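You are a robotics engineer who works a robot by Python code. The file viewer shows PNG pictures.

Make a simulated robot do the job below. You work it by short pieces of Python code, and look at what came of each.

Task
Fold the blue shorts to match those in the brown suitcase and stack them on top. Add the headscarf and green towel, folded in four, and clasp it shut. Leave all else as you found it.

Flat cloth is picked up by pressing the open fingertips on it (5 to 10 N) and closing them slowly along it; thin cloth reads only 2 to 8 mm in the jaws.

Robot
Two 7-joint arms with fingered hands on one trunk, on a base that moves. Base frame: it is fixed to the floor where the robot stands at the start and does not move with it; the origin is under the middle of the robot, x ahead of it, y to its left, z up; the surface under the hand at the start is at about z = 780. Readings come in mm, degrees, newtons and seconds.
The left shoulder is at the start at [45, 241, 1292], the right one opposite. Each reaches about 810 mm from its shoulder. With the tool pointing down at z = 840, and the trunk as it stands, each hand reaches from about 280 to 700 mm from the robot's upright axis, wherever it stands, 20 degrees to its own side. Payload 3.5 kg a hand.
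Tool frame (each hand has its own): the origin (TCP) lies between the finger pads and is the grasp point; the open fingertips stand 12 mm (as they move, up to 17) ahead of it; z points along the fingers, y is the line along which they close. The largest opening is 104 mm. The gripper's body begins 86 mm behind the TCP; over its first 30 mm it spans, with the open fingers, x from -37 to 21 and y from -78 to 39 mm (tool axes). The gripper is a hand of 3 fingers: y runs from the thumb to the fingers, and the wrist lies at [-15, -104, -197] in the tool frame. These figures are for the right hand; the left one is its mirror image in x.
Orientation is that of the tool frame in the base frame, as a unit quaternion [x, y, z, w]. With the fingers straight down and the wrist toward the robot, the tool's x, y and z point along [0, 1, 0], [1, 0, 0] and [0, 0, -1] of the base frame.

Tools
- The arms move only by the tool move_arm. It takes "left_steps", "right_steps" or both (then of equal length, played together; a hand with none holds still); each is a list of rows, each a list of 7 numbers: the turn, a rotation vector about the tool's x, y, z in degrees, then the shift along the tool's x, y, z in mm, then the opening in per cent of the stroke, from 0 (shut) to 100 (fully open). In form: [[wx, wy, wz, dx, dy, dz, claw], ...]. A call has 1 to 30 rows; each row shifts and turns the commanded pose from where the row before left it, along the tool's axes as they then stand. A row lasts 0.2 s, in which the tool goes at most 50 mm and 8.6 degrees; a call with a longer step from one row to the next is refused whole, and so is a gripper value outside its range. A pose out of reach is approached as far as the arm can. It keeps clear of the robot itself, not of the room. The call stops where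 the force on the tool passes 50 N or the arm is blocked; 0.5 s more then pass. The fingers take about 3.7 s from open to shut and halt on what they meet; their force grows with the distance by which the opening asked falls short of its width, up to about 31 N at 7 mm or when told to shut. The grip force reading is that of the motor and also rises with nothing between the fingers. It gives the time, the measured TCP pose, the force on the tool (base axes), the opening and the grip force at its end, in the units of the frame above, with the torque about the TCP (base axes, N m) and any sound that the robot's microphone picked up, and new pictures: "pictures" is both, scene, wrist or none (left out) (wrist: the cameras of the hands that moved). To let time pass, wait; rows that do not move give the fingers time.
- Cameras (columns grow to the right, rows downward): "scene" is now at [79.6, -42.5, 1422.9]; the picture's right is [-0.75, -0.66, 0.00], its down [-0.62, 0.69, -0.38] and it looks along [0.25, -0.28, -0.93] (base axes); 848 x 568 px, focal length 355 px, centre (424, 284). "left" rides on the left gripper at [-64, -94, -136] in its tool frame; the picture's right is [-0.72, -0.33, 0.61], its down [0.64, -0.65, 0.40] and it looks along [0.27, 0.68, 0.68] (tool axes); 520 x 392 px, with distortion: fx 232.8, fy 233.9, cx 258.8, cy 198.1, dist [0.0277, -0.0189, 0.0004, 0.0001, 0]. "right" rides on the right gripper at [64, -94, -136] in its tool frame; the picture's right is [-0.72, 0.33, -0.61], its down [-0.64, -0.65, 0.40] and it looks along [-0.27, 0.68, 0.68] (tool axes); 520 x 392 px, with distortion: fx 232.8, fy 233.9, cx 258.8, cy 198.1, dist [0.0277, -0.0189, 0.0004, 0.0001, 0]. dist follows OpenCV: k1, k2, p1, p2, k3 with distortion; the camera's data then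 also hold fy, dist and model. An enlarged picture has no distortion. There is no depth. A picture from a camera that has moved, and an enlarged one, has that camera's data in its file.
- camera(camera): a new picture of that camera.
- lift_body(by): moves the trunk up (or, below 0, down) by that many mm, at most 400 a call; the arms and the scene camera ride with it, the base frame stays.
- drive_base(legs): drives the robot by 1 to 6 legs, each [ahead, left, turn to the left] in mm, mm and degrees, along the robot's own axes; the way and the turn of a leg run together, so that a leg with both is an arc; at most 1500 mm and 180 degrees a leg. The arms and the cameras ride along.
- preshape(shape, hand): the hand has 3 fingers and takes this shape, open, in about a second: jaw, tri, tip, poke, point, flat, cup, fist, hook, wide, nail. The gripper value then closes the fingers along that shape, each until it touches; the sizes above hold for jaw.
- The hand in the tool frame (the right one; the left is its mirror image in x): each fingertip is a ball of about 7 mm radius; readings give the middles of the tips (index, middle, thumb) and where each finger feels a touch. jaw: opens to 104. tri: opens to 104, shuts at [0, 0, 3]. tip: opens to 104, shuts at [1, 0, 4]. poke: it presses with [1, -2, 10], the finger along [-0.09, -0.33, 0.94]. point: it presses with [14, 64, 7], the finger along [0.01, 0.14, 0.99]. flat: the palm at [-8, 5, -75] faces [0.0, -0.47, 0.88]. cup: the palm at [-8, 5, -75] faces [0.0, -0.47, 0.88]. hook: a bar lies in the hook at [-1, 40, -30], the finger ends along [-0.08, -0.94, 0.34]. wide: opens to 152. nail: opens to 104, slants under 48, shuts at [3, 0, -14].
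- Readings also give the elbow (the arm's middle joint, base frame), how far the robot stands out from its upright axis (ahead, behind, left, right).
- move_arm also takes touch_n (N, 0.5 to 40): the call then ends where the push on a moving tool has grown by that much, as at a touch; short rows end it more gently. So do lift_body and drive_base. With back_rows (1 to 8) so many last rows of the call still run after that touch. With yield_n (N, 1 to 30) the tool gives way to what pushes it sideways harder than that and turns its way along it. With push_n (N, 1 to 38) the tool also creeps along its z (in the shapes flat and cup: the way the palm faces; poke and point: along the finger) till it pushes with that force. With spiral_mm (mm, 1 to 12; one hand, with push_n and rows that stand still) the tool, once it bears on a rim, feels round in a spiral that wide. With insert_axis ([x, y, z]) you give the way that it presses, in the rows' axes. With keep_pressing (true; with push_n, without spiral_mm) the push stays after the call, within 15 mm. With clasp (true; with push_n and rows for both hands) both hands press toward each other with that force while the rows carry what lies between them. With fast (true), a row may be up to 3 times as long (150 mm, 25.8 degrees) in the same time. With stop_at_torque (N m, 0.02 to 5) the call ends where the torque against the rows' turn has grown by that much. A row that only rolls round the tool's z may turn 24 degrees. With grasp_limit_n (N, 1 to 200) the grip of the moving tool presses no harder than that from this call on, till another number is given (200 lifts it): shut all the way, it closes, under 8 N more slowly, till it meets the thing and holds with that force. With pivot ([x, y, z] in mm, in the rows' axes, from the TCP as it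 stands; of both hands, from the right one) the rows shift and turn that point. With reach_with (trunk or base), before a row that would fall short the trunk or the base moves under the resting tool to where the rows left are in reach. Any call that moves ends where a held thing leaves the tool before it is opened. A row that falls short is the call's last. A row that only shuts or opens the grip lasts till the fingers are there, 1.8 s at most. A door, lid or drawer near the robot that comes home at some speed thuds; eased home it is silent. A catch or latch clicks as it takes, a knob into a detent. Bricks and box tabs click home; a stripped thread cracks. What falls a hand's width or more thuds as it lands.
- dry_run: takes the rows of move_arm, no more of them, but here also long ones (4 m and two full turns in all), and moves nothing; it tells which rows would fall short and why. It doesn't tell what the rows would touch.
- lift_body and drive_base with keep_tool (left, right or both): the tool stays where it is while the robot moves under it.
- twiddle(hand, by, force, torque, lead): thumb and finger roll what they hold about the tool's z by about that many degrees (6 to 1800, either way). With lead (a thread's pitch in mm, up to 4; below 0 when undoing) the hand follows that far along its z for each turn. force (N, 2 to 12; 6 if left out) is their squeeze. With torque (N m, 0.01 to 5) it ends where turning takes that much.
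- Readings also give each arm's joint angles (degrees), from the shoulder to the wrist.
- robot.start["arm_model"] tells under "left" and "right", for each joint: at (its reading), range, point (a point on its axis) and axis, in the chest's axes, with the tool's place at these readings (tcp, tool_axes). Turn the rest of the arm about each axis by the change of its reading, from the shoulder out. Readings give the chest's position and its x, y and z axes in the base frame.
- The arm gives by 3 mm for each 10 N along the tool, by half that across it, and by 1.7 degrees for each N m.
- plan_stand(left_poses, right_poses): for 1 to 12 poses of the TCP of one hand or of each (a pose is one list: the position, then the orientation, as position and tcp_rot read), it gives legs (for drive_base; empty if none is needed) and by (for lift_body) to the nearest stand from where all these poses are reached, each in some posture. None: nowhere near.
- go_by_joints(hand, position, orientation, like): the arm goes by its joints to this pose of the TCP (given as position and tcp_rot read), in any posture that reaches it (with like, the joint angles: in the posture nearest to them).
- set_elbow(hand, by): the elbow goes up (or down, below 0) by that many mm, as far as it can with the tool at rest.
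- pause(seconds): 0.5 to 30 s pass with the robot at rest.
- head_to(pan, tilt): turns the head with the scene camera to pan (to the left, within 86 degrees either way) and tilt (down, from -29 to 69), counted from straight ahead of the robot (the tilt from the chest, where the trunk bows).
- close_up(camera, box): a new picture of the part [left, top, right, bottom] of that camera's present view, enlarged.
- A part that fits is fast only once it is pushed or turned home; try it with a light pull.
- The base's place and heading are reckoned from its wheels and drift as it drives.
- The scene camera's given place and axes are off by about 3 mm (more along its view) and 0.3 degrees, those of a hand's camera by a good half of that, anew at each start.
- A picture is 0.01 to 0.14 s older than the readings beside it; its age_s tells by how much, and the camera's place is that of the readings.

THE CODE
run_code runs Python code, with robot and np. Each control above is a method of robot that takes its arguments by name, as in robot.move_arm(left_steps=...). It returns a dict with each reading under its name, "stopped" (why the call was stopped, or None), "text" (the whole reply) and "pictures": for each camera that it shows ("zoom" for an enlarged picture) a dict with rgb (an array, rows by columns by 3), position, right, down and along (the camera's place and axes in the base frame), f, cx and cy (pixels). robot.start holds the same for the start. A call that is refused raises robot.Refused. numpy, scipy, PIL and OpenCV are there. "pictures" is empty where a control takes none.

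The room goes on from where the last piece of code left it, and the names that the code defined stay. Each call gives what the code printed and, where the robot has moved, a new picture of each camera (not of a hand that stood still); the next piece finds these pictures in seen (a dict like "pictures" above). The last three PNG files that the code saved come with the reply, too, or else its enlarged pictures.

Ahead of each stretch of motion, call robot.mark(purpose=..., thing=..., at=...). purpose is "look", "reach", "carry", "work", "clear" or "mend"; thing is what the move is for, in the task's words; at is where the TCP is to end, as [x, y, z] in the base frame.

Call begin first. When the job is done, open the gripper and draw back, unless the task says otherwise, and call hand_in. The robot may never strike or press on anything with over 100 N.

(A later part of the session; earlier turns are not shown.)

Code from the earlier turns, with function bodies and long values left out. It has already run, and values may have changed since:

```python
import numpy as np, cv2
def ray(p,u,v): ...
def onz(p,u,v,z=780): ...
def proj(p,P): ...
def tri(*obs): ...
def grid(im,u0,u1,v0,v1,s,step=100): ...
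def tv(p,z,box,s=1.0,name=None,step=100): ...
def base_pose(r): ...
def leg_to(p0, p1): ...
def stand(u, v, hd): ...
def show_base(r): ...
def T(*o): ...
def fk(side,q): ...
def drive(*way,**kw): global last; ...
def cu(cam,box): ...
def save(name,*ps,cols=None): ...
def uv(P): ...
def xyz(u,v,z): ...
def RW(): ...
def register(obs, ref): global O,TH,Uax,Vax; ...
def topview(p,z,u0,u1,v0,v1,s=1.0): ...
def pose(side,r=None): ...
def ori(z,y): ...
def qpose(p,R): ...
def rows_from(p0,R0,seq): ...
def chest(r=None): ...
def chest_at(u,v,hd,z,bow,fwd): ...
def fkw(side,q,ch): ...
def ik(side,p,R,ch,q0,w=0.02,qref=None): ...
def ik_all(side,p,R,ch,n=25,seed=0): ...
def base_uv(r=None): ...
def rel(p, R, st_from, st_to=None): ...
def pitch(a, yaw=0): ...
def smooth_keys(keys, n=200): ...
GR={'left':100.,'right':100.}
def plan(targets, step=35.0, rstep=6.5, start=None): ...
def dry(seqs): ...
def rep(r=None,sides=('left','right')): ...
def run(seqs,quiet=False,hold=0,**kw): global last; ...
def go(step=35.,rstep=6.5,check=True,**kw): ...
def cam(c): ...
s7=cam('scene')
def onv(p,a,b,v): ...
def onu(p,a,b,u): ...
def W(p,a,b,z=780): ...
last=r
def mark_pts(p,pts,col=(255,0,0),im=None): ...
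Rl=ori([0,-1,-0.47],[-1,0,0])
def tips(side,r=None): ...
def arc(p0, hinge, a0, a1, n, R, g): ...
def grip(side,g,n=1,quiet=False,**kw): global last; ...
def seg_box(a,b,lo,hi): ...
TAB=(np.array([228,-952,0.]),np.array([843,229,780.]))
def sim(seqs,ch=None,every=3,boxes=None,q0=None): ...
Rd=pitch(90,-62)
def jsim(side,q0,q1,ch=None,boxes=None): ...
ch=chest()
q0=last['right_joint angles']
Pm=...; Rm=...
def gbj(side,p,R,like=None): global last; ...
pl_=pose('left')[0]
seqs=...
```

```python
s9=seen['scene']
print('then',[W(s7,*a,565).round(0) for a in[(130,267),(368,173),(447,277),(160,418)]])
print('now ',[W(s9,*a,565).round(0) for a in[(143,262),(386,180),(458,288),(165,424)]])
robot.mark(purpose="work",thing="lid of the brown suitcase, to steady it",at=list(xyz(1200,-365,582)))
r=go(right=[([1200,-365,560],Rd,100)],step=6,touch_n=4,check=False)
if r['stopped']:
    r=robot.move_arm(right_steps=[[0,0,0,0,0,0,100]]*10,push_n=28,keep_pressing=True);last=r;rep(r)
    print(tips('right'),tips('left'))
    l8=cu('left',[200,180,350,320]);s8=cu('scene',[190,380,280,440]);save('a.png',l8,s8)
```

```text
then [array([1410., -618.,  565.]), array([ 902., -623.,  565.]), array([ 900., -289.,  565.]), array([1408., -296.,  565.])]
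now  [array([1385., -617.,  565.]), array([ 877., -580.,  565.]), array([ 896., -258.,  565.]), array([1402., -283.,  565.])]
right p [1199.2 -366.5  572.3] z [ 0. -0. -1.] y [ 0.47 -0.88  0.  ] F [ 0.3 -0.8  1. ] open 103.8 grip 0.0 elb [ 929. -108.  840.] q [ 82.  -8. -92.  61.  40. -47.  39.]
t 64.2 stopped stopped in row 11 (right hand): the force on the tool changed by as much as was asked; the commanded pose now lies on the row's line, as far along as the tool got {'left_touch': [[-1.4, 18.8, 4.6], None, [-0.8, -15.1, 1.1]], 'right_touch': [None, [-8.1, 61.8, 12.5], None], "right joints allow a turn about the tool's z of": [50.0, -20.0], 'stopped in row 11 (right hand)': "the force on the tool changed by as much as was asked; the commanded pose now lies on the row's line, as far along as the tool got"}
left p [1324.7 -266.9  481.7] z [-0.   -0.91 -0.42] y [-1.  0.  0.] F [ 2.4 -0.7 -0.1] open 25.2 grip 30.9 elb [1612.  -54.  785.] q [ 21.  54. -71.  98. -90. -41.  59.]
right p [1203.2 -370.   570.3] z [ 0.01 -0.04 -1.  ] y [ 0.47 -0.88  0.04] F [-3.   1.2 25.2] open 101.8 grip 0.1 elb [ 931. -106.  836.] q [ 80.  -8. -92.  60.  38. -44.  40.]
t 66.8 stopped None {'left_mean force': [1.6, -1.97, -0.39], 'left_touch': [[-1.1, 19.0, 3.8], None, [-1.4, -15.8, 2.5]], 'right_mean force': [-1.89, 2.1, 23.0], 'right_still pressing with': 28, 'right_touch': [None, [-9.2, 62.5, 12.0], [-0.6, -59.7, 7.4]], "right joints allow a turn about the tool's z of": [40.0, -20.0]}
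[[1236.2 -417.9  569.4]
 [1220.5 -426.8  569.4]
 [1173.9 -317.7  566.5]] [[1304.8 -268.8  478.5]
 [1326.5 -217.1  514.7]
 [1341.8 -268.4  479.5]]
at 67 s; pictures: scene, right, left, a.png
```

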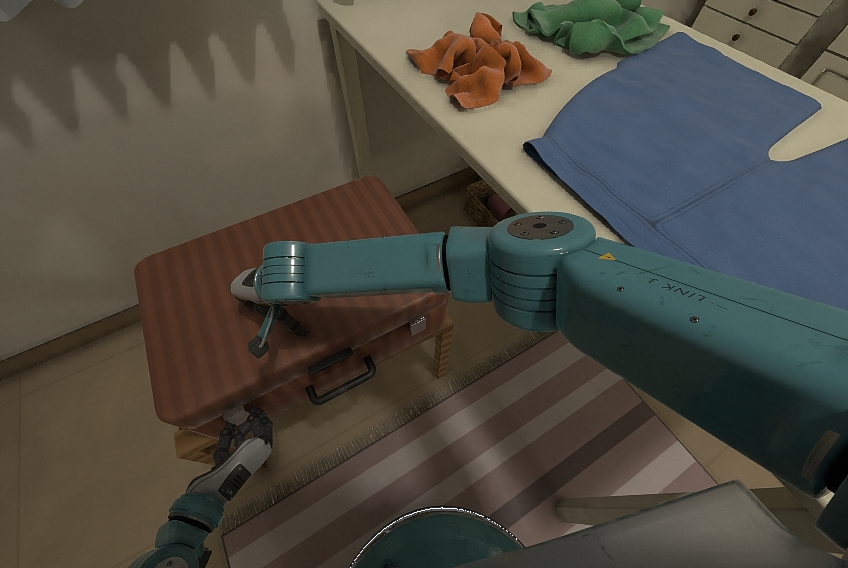

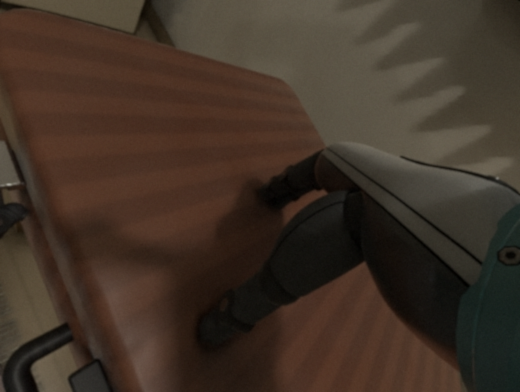

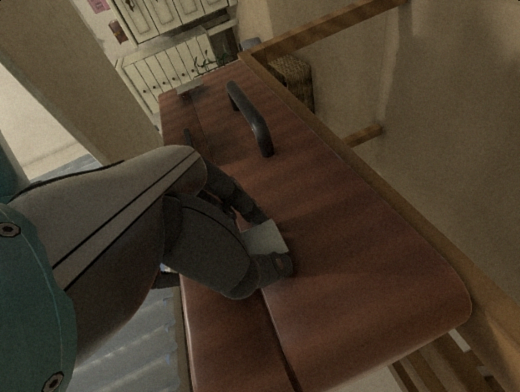

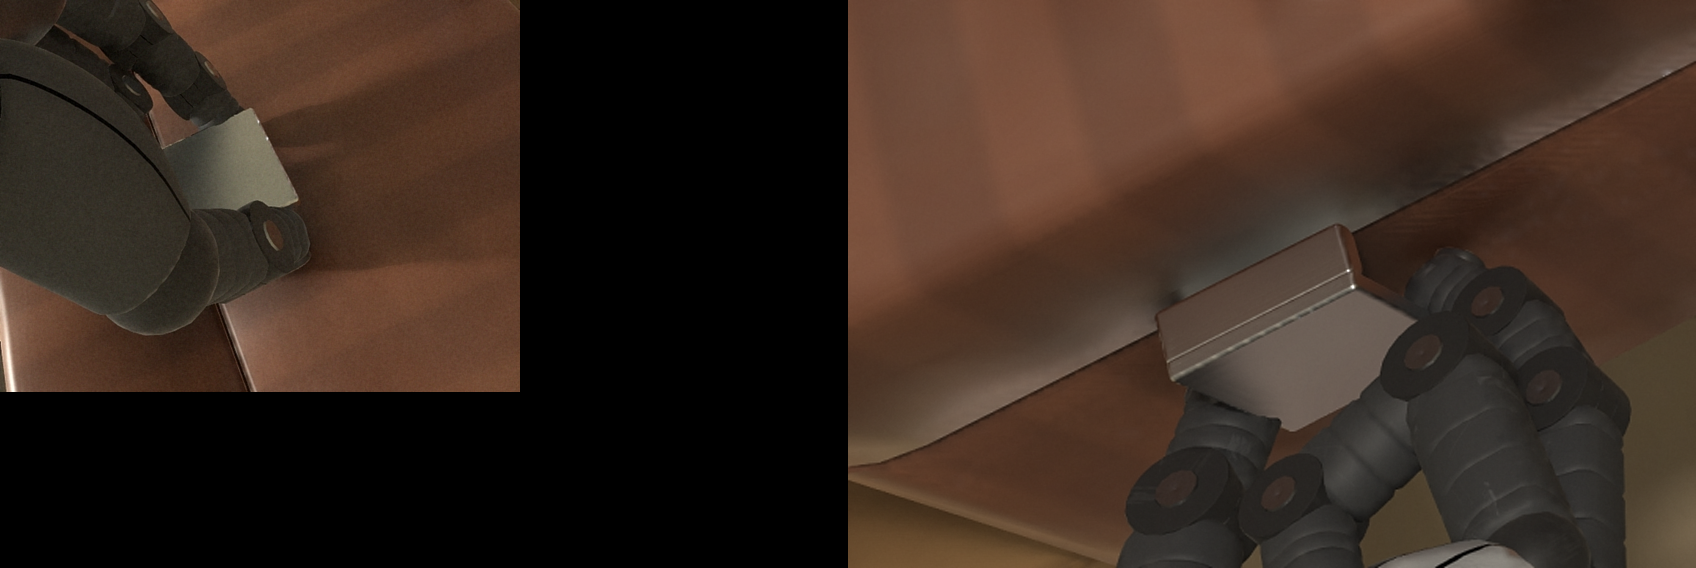

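```python
s9=seen['scene']
print('rack then',W(s7,190,432,395),W(s7,447,368,0),W(s7,458,304,395),'now',W(s9,175,430,395),W(s9,440,377,0),W(s9,454,322,395))
robot.mark(purpose="work",thing="left latch of the brown suitcase",at=list(xyz(1324,-231,514)))
tp=tips('left')[[0,2]].mean(0);off=pose('left')[0]-tp
full=[(p+off,R,g) for p,R,g in arc(tp,(-265.5,514),0,90,15,Rl,0)]
r=run({'left':full[:5]},touch_n=25);rep(r,('right',));print(tips('left'))
l8=cu('left',[200,180,350,320]);s8=cu('scene',[190,380,280,440]);save('a.png',l8,s8)
```

```text
rack then [1449.  -329.9  395. ] [ 865.2 -284.9    0. ] [ 850.5 -300.3  395. ] now [1473.  -348.7  395. ] [ 900.5 -272.3    0. ] [ 884.1 -266.3  395. ]
left p [1325.1 -253.8  483.8] z [ 0.   -0.91 -0.42] y [-1. -0.  0.] F [ 0.2 -9.4 -9. ] open 24.9 grip 31.0 elb [1615.  -49.  787.] q [ 19.  54. -71.  99. -90. -42.  57.]
t 69.1 stopped None {'left_touch': [[-2.3, 20.0, 2.6], None, [-1.7, -14.2, 2.8]], 'right_still pressing with': 28, 'right_touch': [None, [-10.4, 67.1, 10.8], [3.4, -64.5, 5.8]], "left joints allow a turn about the tool's z of": [160.0, -140.0]}
right p [1204.9 -367.8  569.4] z [ 0.02 -0.04 -1.  ] y [ 0.48 -0.88  0.04] F [-1.5  7.4 26.4] open 103.8 grip 0.0 elb [ 929. -105.  834.] q [ 80.  -8. -92.  61.  37. -44.  40.]
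t 69.1 stopped None {'left_touch': [[-2.3, 20.0, 2.6], None, [-1.7, -14.2, 2.8]], 'right_still pressing with': 28, 'right_touch': [None, [-10.4, 67.1, 10.8], [3.4, -64.5, 5.8]], "left joints allow a turn about the tool's z of": [160.0, -140.0]}
[[1303.9 -255.4  479.5]
 [1326.7 -204.3  517.2]
 [1342.6 -254.6  480.2]]
at 70 s; pictures: scene, right, left, a.png
```

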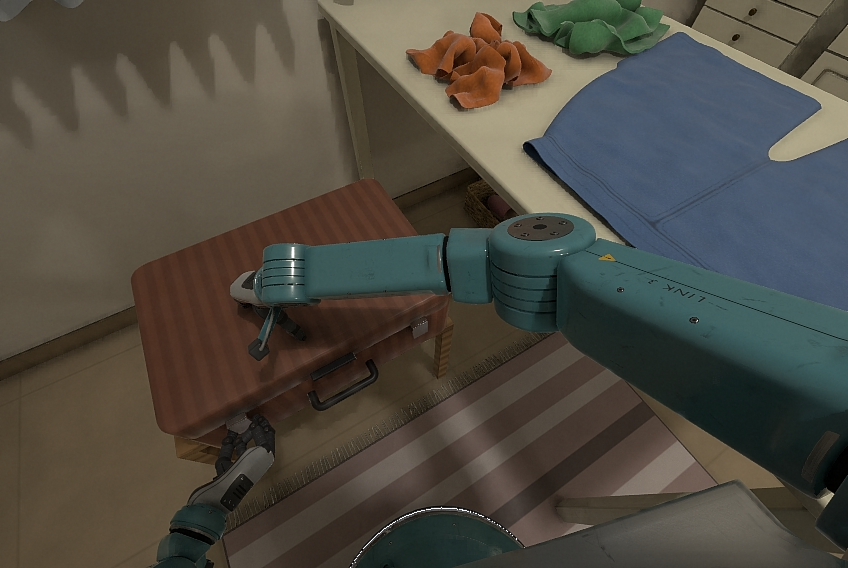

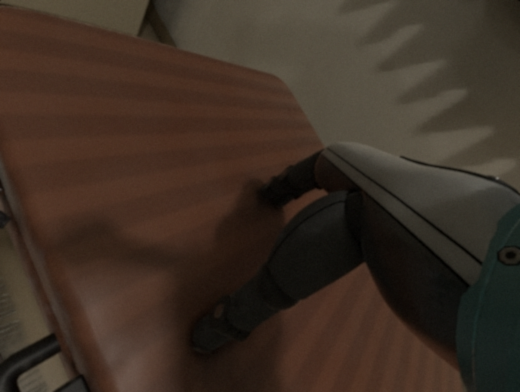

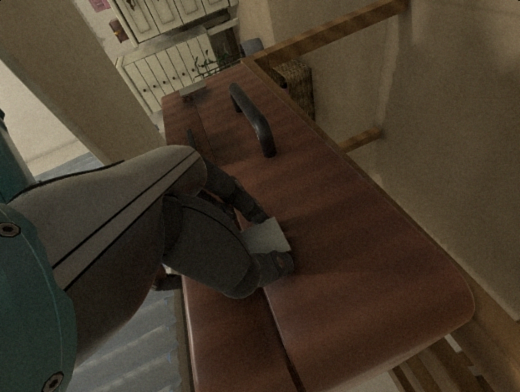

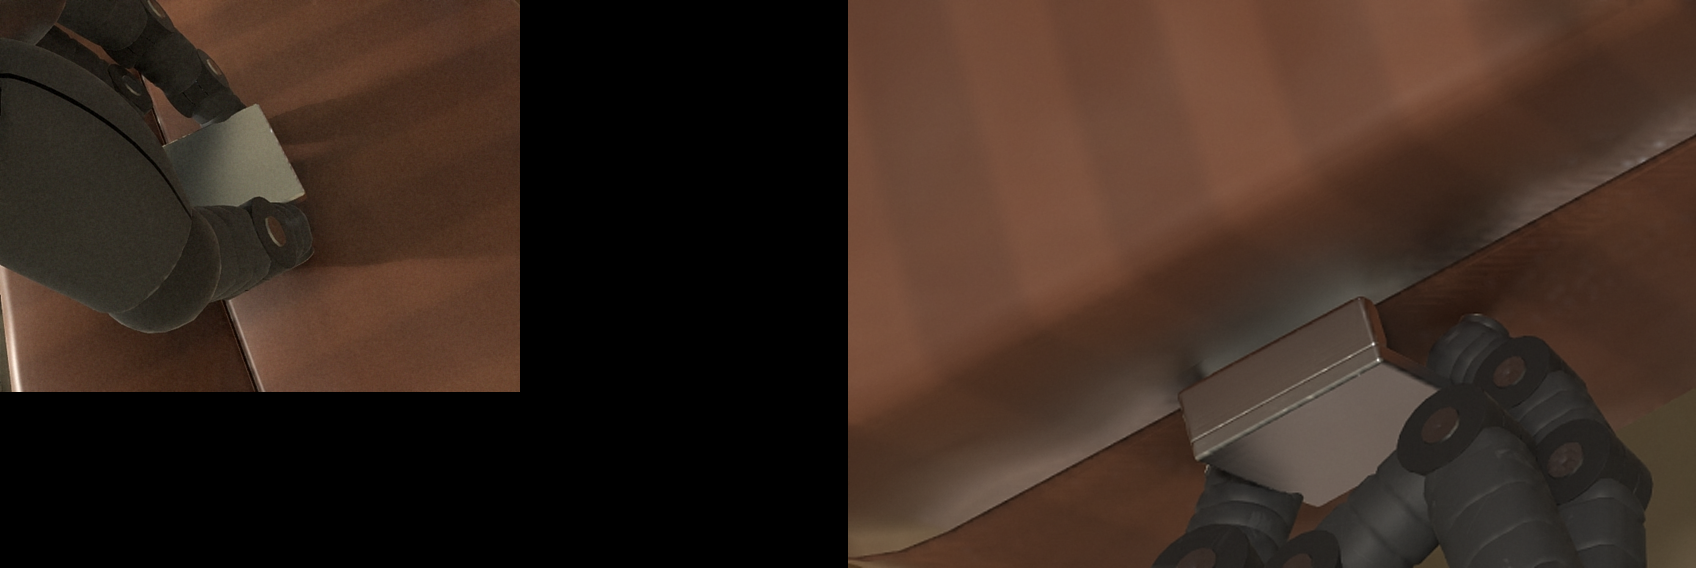

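```python
def case_pose(p,cs,z=555):
    P=np.array([W(p,*a,z) for a in cs]);print(P.round(0));return P
Rs=pitch(74,-76)
def tcp_for(side,R,tipw,k,f=None):
    f=np.array(last[side+'_fingertips'][k]) if f is None else np.array(f)
    return np.array(tipw,float)-R@f
TH_OPEN=[0,-60,2]
ps=tcp_for('right',Rs,[1258,-243,545],2,TH_OPEN)
pl_=pose('left')[0];pr_=pose('right')[0]
seqs=plan({'right':[(pr_+[0,0,30],Rd,100),(ps+[-10,0,45],Rs,100),(ps,Rs,100)],'left':[(pl_+[0,-3,-1.5],Rl,0),(None,),(None,)]},step=25,rstep=5)
sim({'right':seqs['right']},every=0)
robot.mark(purpose="mend",thing="lid of the brown suitcase, to steady it",at=list(xyz(*ps)))
if dry(seqs):
    r=run(seqs);print(tips('right'),tips('left'))
    s8=cu('scene',[170,330,335,440]);r8=cu('right',[60,200,320,392]);save('a.png',s8,r8)
```

```text
right min clear 90 max err 0.0 min margin 12 q end [ 67. -11. -97.  75.  -5. -63.  79.] elbow [960. -64. 781.]
DRY: every row is in reach
right p [1268.3 -297.4  554.7] z [ 0.05 -0.25 -0.97] y [ 0.22 -0.94  0.25] F [-3.2  1.1  7.7] open 97.7 grip 0.1 elb [965. -50. 768.] q [ 62. -11. -93.  73.  -7. -62.  74.]
left p [1325.  -250.8  483.4] z [-0.   -0.9  -0.43] y [-1.  0. -0.] F [ 3.7  2.3 -1. ] open 24.9 grip 31.1 elb [1617.  -48.  788.] q [ 19.  54. -71. 100. -90. -42.  57.]
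t 72.1 stopped None {'left_touch': [[-2.6, 20.3, 4.1], None, [-0.3, -14.9, 4.1]], 'right_touch': [[5.3, 57.4, 6.7], [-8.6, 63.4, 9.8], None], "left joints allow a turn about the tool's z of": [60.0, -140.0], "right joints allow a turn about the tool's z of": [20.0, -60.0]}
[[1287.3 -352.3  566. ]
 [1269.8 -358.1  567.5]
 [1255.8 -242.6  536.8]] [[1303.8 -252.1  479. ]
 [1326.9 -201.4  517.1]
 [1341.9 -252.   480.3]]
at 73 s; pictures: scene, right, a.png
```

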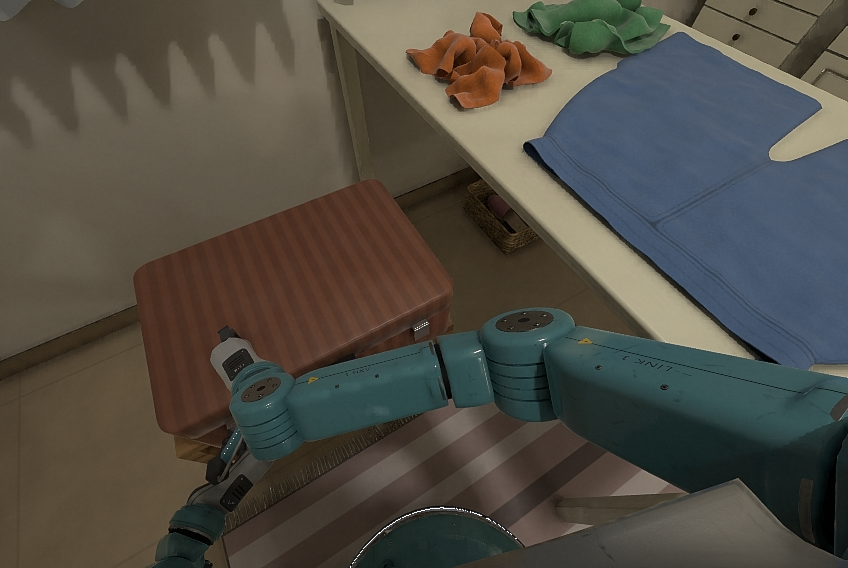

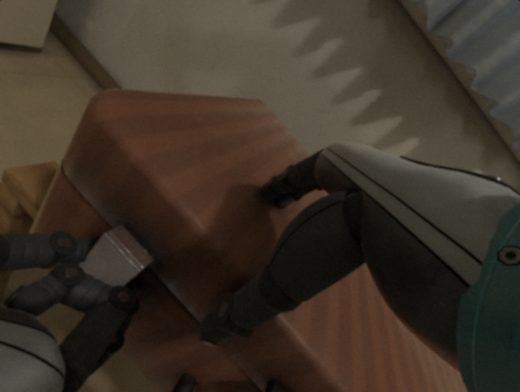

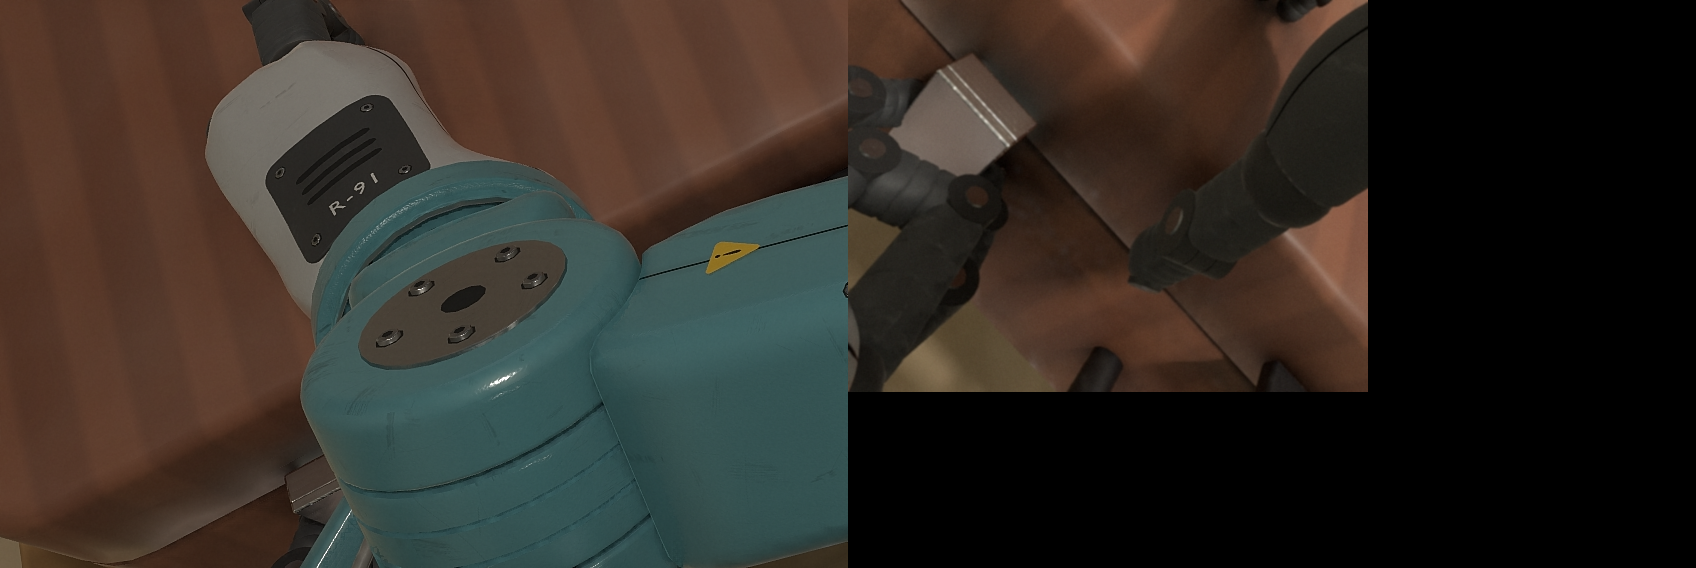

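```python
robot.mark(purpose="work",thing="left latch of the brown suitcase",at=list(xyz(1325,-245,490)))
pl_=pose('left')[0];pr_=pose('right')[0]
seqs=plan({'right':[(pr_+[0,-10,0],Rs,100),(pr_+[0,-26,0],Rs,100)],'left':[(pl_,Rl,0),(pl_+[0,2,0.5],Rl,0)]},step=4)
r=run(seqs);print(tips('right'),tips('left'))
l8=cu('left',[200,180,350,320]);r8=cu('right',[20,170,280,366]);save('a.png',l8,r8)
```

```text
right p [1271.6 -317.9  554.8] z [ 0.07 -0.26 -0.96] y [ 0.23 -0.93  0.27] F [-0.8 17.1 11.2] open 95.4 grip 0.1 elb [971. -54. 772.] q [ 63. -13. -92.  69.  -7. -57.  73.]
left p [1325.5 -253.4  482.5] z [-0.01 -0.9  -0.43] y [-1.    0.01 -0.  ] F [ 2.4 -7.5 -7.4] open 24.4 grip 31.6 elb [1616.  -49.  788.] q [ 19.  54. -71.  99. -90. -42.  58.]
t 74.8 stopped None {'left_touch': [[-1.0, 20.1, 4.1], None, [-1.8, -13.2, 1.3]], 'right_touch': [None, [-11.1, 63.0, 12.0], [0.8, -53.0, -20.9]], "left joints allow a turn about the tool's z of": [80.0, -140.0], "right joints allow a turn about the tool's z of": [20.0, -50.0]}
[[1291.6 -371.5  567.2]
 [1276.5 -378.7  568.5]
 [1258.1 -255.3  536.6]] [[1304.3 -255.   479.6]
 [1327.6 -204.   516. ]
 [1342.4 -254.9  480.4]]
at 75 s; pictures: scene, right, a.png
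```

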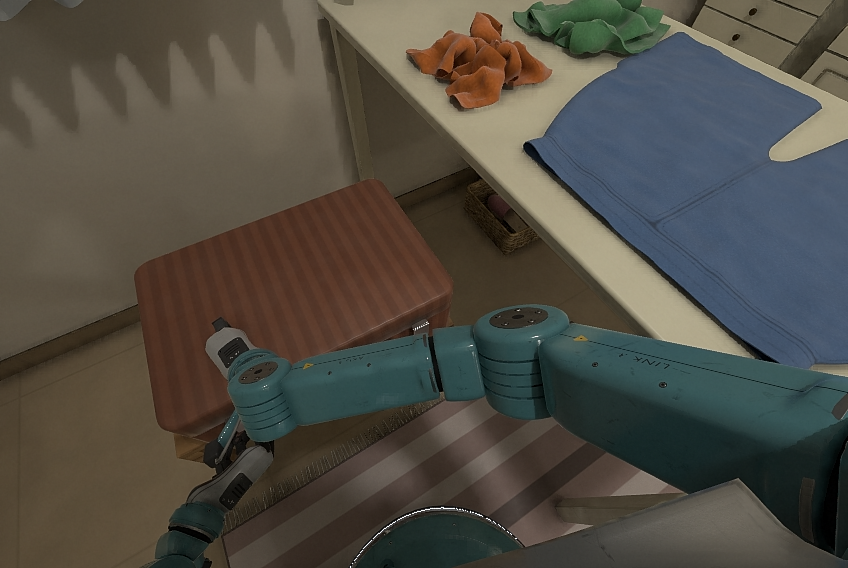

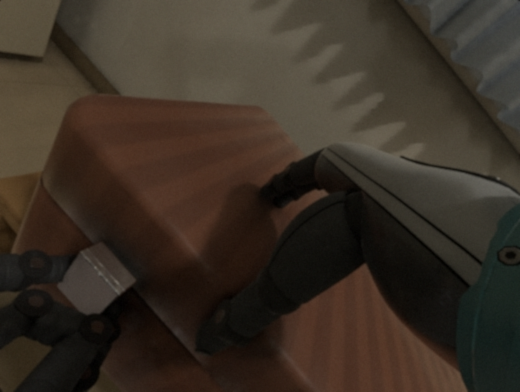

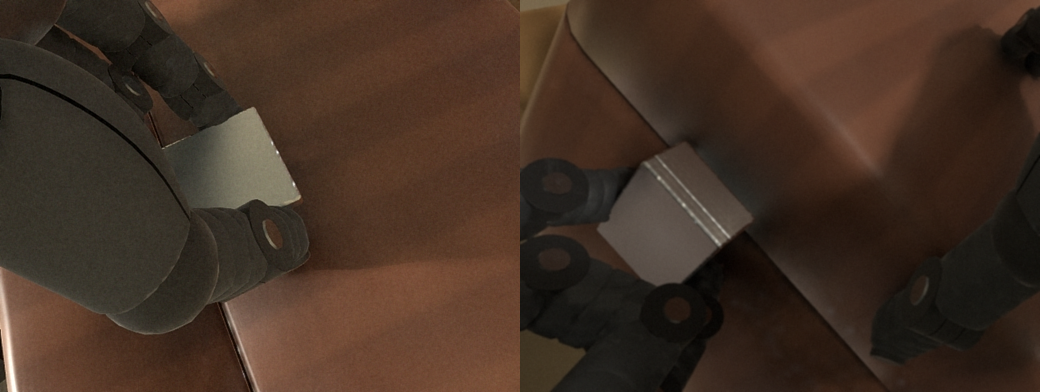

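```python
def wmove(dl=None,dr=None,n=2,**kw):
    # shift commanded pose by room-frame vectors
    global last
    a={}
    for s,d in(('left',dl),('right',dr)):
        if d is not None:
            R=pose(s)[1];v=R.T@np.array(d,float)/n
            a[s+'_steps']=[[0,0,0,*[float(x) for x in v],GR[s]]]*n
    r=robot.move_arm(**a,**kw);last=r;return r
def F(side,r=None): return RW().T@np.array((r or last)[side+'_ft_force'])
def extras(r): return {k:v for k,v in r.items() if any(w in k for w in('sound','hear','click','thud','microphone','left the'))}
for i in range(4):
    r=wmove([0,4,0],[0,-5,0])
    print(i,pose('left')[0],F('left'),r['left_opening'],pose('right')[0],F('right'),extras(r),r['stopped'])
    if r['stopped'] or extras(r) or F('left')[1]<-32 or (i>0 and F('left')[1]>fprev+3): break
    fprev=F('left')[1]
rep(r)
l8=cu('left',[200,180,350,320]);r8=cu('right',[20,170,280,366]);save('a.png',l8,r8)
```

```text
0 [1326.1 -255.2  482.6] [  1.9 -16.1 -10.5] 24.1 [1273.  -320.1  554.4] [-1.8 25.4 12.2] {} None
1 [1326.9 -255.4  483.6] [  1.5 -23.8 -12.2] 23.8 [1274.6 -323.1  555.3] [-2.6 32.6 13.9] {} None
2 [1324.3 -237.   484.2] [1.8 1.2 1.6] 0.0 [1271.4 -335.1  555.5] [-2.7  6.6  2.6] {} stopped in row 2 (left hand): the held thing left the tool; the commanded pose is now the measured one
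left p [1324.3 -237.   484.2] z [-0.01 -0.9  -0.43] y [-1.    0.01  0.  ] F [1.8 1.2 1.6] open 0.0 grip 9.0 elb [1617.  -43.  788.] q [ 17.  54. -71. 101. -90. -44.  56.]
right p [1271.4 -335.1  555.5] z [ 0.07 -0.29 -0.96] y [ 0.22 -0.93  0.29] F [-2.7  6.6  2.6] open 91.9 grip 0.1 elb [979. -57. 776.] q [ 64. -14. -91.  64.  -8. -54.  74.]
t 80.8 stopped stopped in row 2 (left hand): the held thing left the tool; the commanded pose is now the measured one {'right_touch': [None, [-10.8, 58.9, 12.8], [-4.1, -53.8, 1.9]], "left joints allow a turn about the tool's z of": [160.0, -140.0], "right joints allow a turn about the tool's z of": [20.0, -50.0], 'stopped in row 2 (left hand)': 'the held thing left the tool; the commanded pose is now the measured one'}
at 81 s; pictures: scene, right, left, a.png
```

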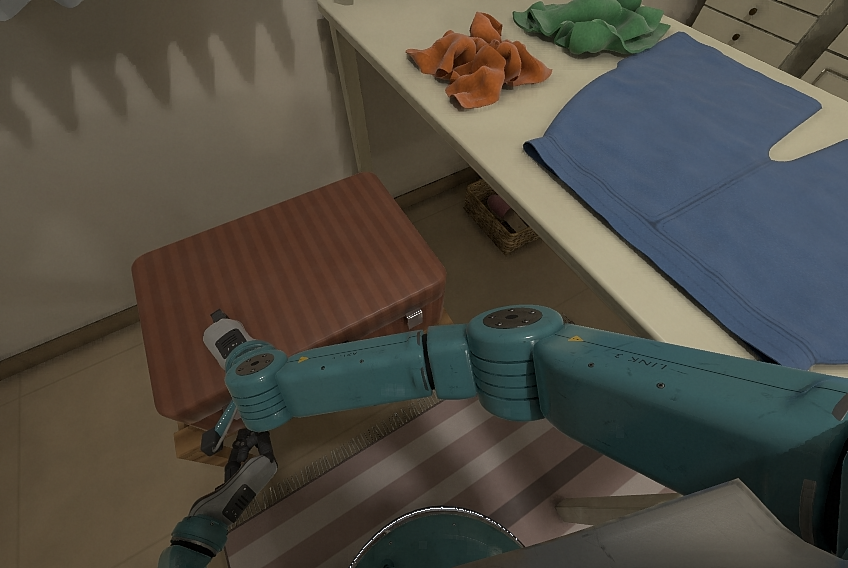

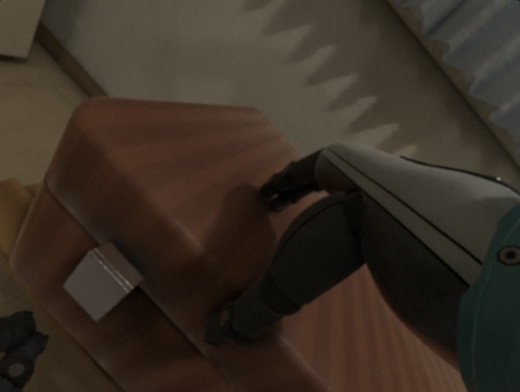

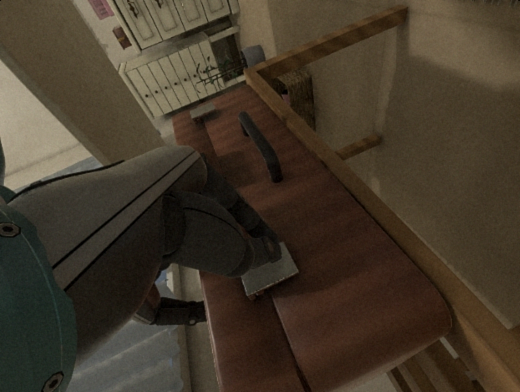

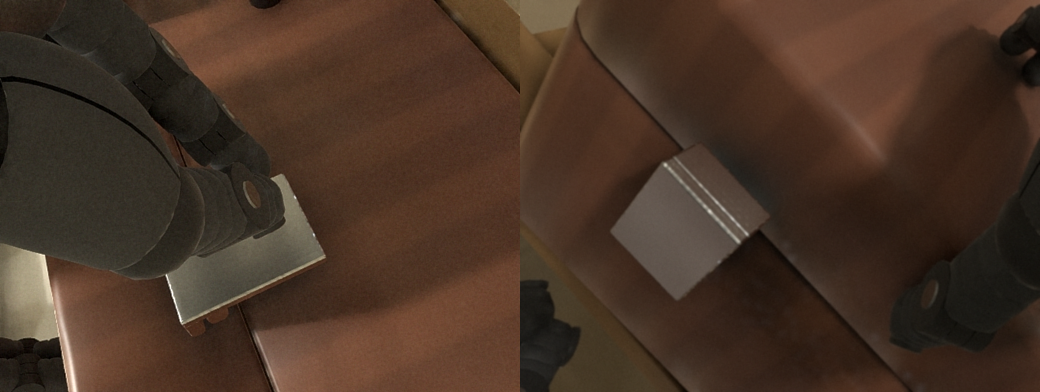

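```python
la=cu('left',[232,236,322,304]);lb=cu('left',[160,85,247,150]);ra=cu('right',[50,232,160,326]);sa=cu('scene',[380,295,450,342])
def up(p,k=1.6,g=0.7):
    im=p['rgb'] if isinstance(p,dict) else p
    im=(255*(im/255.)**g).astype(np.uint8);return cv2.resize(im,None,fx=k,fy=k,interpolation=cv2.INTER_CUBIC)
save('a.png',up(la),up(lb));save('b.png',up(ra),up(sa,1.0))
print(uv(la['position']),uv(ra['position']))
```

```text
[1419.3  -88.3  484.5] [1300.4 -194.2  658.1]
at 84 s; pictures: a.png, b.png
```

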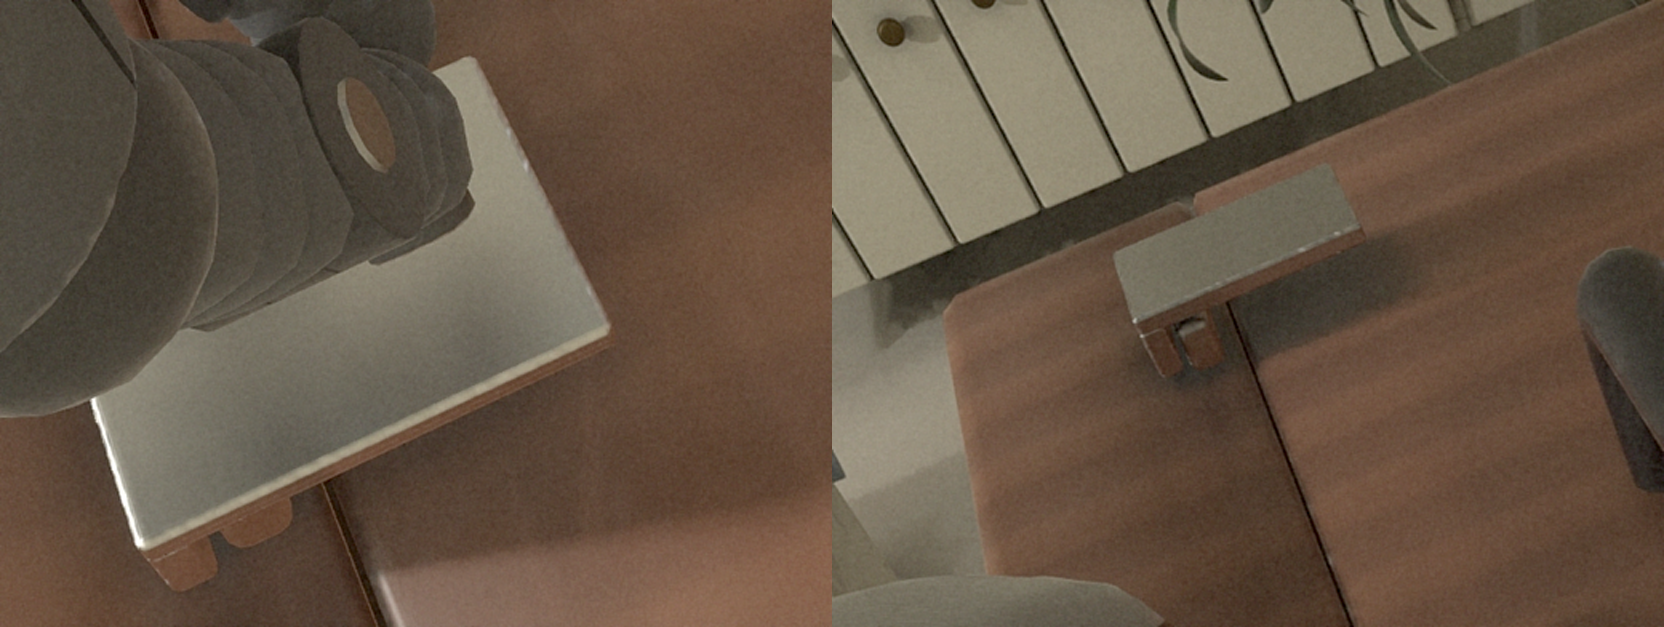

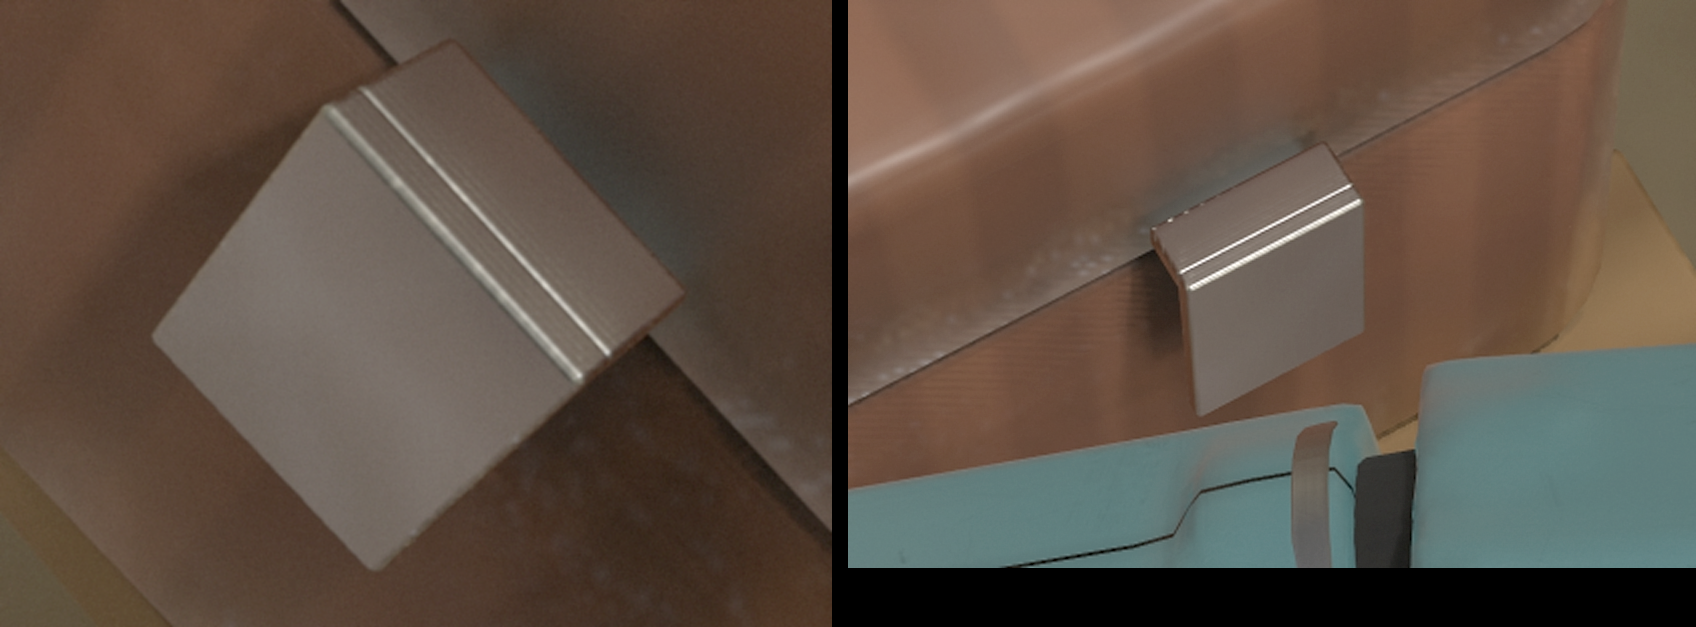

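```python
k=1.6
tl=T((la,141/k,548/k),(ra,328/k,106/k));bl=T((la,609/k,330/k),(ra,152/k,336/k));br=T((la,472/k,57/k),(ra,377/k,571/k))
print('tl',tl,'bl',bl,'br',br)
u_=(tl[0][0]+bl[0][0])/2
for n,a in {'hook root top':(178,590),'hook root bot':(216,575),'keeper root top':(238,548),'keeper root bot':(290,525),'keeper outer bot':(293,497),'flap inner bot':(609,346)}.items():
    print(n,onu(la,a[0]/k,a[1]/k,u_))
print('seam',onv(la,335/k,485/k,-279),onv(la,380/k,600/k,-279))
```

```text
tl (array([1335.9, -274.7,  515.8]), [0.5, 0.5]) bl (array([1336. , -273.7,  470.1]), [0.8, 0.8]) br (array([1304.5, -273.7,  469.9]), [1.2, 1.2])
hook root top [1336.  -287.3  516. ]
hook root bot [1336.  -287.9  512.3]
keeper root top [1336.  -284.5  509.1]
keeper root bot [1336.  -284.8  504. ]
keeper outer bot [1336.  -279.5  502.3]
flap inner bot [1336.  -278.8  470.7]
seam [1336.8 -279.   498.4] [1347.7 -279.   498.3]
at 84 s; pictures: none, as the robot has not moved
```

```python
PL=np.array([1320.8,-278.3,512.])-Rl[:,2]*3.4
robot.mark(purpose="mend",thing="left latch of the brown suitcase",at=list(xyz(*PL)))
seqs=plan({'left':[(PL+[0,34,-6],Rl,48)]},step=4)
r=run(seqs,hold=3,quiet=True);print(r['left_opening'])
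r=go(left=[(PL,Rl,48)],step=6,touch_n=4);print(tips('left'))
if not r['stopped']:
    r=grip('left',0,n=2,grasp_limit_n=31);print(tips('left'))
l8=cu('left',[200,180,350,320]);r8=cu('right',[20,170,280,366]);save('a.png',l8,r8)
```

```text
49.6
DRY: every row is in reach
left p [1320.4 -275.1  513.6] z [ 0.   -0.9  -0.43] y [-1. -0.  0.] F [1.5 3.2 1.3] open 49.6 grip 0.1 elb [1625.  -56.  802.] q [ 20.  58. -68. 106. -82. -39.  51.]
t 88.3 stopped None {'left_touch': [[5.5, 33.8, 11.0], None, None], 'right_touch': [None, [-11.3, 61.5, 11.2], [-0.9, -53.3, 2.5]], "left joints allow a turn about the tool's z of": [60.0, -160.0]}
[[1288.6 -279.   512.5]
 [1324.4 -236.1  542.4]
 [1353.9 -277.2  512. ]]
left p [1320.6 -276.6  510.7] z [-0.01 -0.9  -0.43] y [-1.    0.01 -0.  ] F [-1.  -0.7 -0.2] open 21.8 grip 31.2 elb [1624.  -57.  801.] q [ 20.  57. -68. 105. -84. -38.  52.]
t 90.3 stopped None {'left_mean force': [1.14, 1.94, 0.75], 'left_touch': [[2.5, 16.1, 3.3], None, [-0.3, -17.5, 2.4]], 'right_mean force': [-0.85, 5.31, 1.81], 'right_touch': [None, [-10.6, 61.0, 10.4], [-0.6, -53.2, 1.9]], "left joints allow a turn about the tool's z of": [60.0, -160.0]}
[[1302.8 -280.3  509.1]
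 [1324.1 -231.2  540.9]
 [1340.5 -279.9  510.3]]
at 91 s; pictures: scene, left, a.png
```

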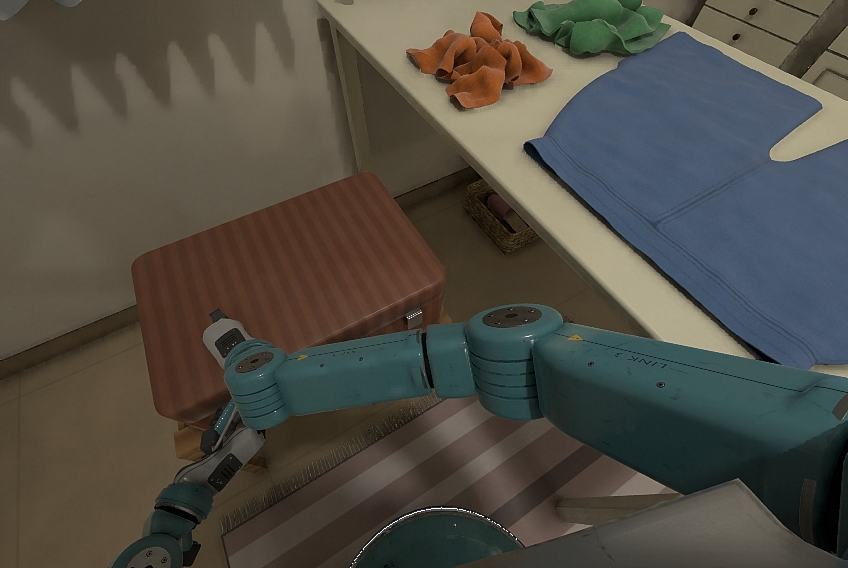

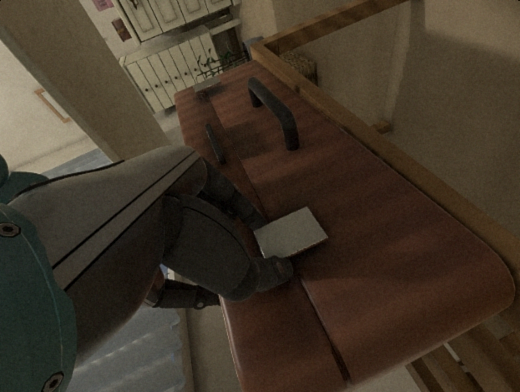

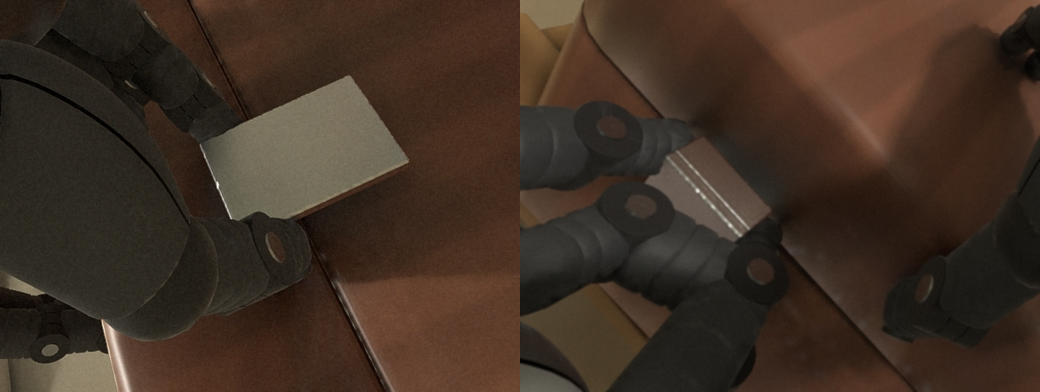

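```python
robot.mark(purpose="work",thing="left latch of the brown suitcase",at=list(xyz(1320,-238,484)))
tp=tips('left')[[0,2]].mean(0);off=pose('left')[0]-tp
full=[(p+off,R,g) for p,R,g in arc(tp,(-277,473),0,-80,16,Rl,0)]
r=run({'left':full[:6]},touch_n=28);print(tips('left'),F('right'))
l8=cu('left',[200,180,350,320]);r8=cu('right',[20,170,280,366]);save('a.png',l8,r8)
```

```text
left p [1322.6 -262.5  505. ] z [ 0.01 -0.91 -0.43] y [-1.   -0.01 -0.01] F [ 0.6 -8.3 -8.8] open 21.5 grip 30.5 elb [1623.  -51.  797.] q [ 18.  56. -68. 105. -84. -41.  51.]
t 92.8 stopped None {'left_touch': [[-0.3, 17.4, -4.3], None, [-1.4, -14.9, -3.5]], 'right_touch': [None, [-10.0, 61.5, 11.7], [-0.2, -57.7, 2.5]], "left joints allow a turn about the tool's z of": [70.0, -150.0]}
[[1307.6 -264.9  502.6]
 [1324.6 -213.2  537.3]
 [1340.1 -263.6  503.5]] [-1.6  6.4  4.4]
at 93 s; pictures: scene, left, a.png
```

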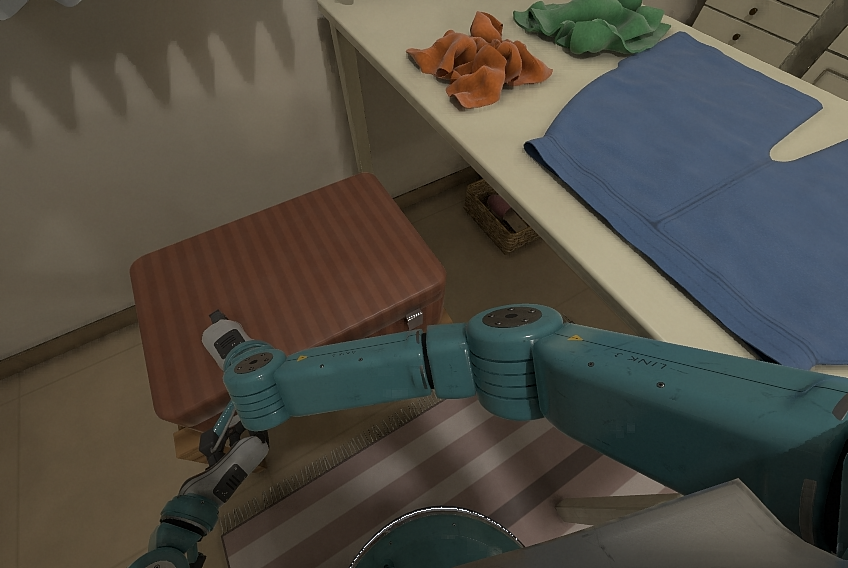

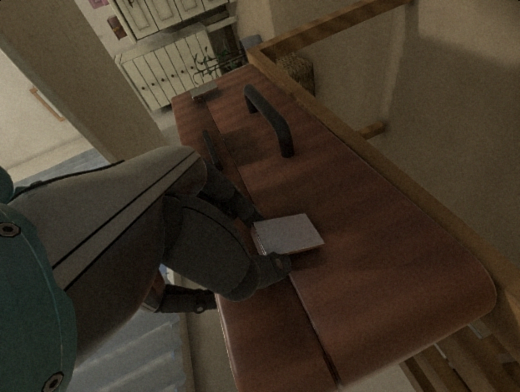

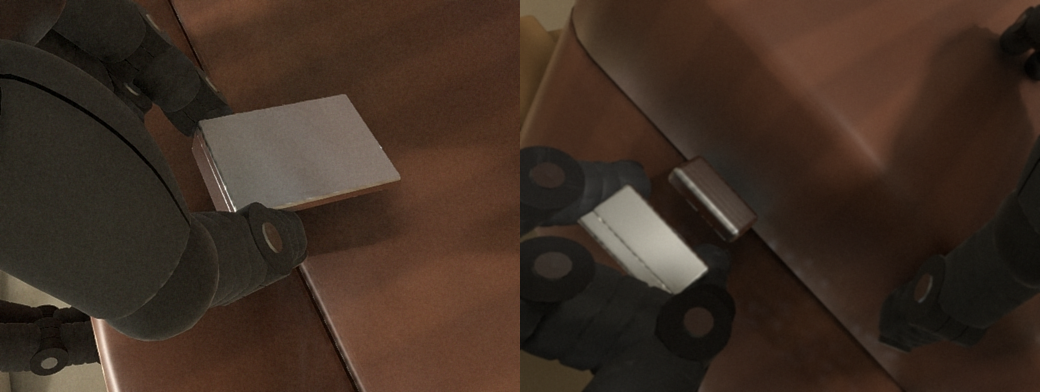

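```python
tp=tips('left')[[0,2]].mean(0);off=pose('left')[0]-tp
full=arc(tp,(-275,473),0,-52,9,Rl,0)
seq=[(p+off+np.array([0,-2.5,-4.5])*min(1,(i+1)/3),R,g) for i,(p,R,g) in enumerate(full)]
r=run({'left':seq},touch_n=15);print(tips('left'),F('right'))
l8=cu('left',[200,180,350,320]);r8=cu('right',[0,170,260,366]);save('a.png',l8,r8)
```

```text
left p [1322.1 -250.2  485.9] z [-0.   -0.91 -0.41] y [-1.   -0.    0.01] F [  1.6 -14.4   1.6] open 22.0 grip 30.9 elb [1614.  -44.  785.] q [ 17.  54. -70. 100. -91. -43.  57.]
t 97.5 stopped None {'left_touch': [[-4.1, 16.7, -9.2], None, [-1.0, -14.9, -10.6]], 'right_touch': [None, [-11.8, 60.7, 11.0], [-0.3, -57.3, 0.8]], "left joints allow a turn about the tool's z of": [160.0, -140.0]}
[[1312.5 -250.7  485.1]
 [1324.9 -200.4  517.4]
 [1335.9 -251.4  485.5]] [-2.5  9.9  3.3]
at 98 s; pictures: scene, left, a.png
```

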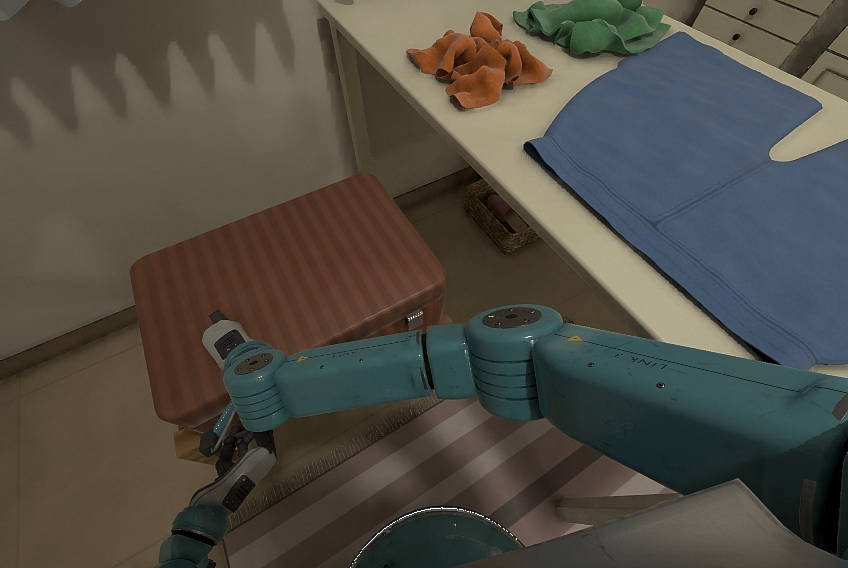

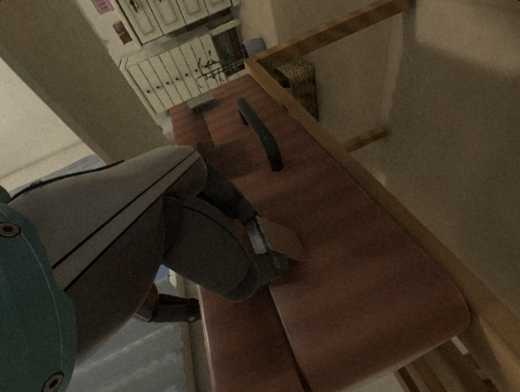

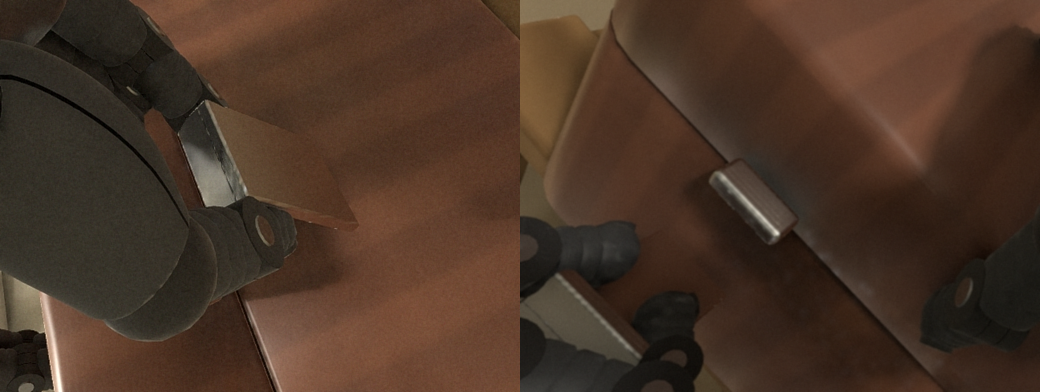

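```python
robot.mark(purpose="clear",thing="left latch of the brown suitcase",at=list(xyz(1290,-190,530)))
r=wmove([0,-6,0],None,n=1)
r=grip('left',55,quiet=True)
p=pose('left')[0]
r=go(left=[(p+[0,35,18],Rl,52),([1280,-180,530],Rl,50)],step=25)
l9=cam('left');s9=cam('scene')
sa=cu('scene',[380,295,450,342]);lb=cu('left',[140,50,290,163]);la=cu('left',[230,230,400,358]);save('a.png',sa,lb,la)
# finger shapes in the tool frame from the hand camera
def tool_pt(p,side,u,v,x):
    o,d=ray(p,u,v);P,R=pose(side);o=R.T@(uv(o)-P);d=R.T@RW().T@d;return o+d*(x-o[0])/d[0]
r9=cam('right');print(last['right_fingertips'],tool_pt(r9,'right',224,306,7.5))
```

```text
DRY: every row is in reach
left p [1279.1 -173.9  530.7] z [-0.   -0.9  -0.43] y [-1. -0.  0.] F [1.7 1.4 1.3] open 51.3 grip 0.0 elb [1618.  -11.  781.] q [  8.  52. -70. 116. -82. -48.  35.]
t 102.8 stopped None {'right_touch': [None, [-11.7, 61.3, 10.8], [-0.9, -54.4, 1.2]], "left joints allow a turn about the tool's z of": [120.0, -70.0]}
[[6.6, 59.0, 1.8], [-11.4, 58.8, 2.8], [-0.2, -59.8, -0.4]] [  7.5 -53.7 -20.2]
at 104 s; pictures: scene, left
```

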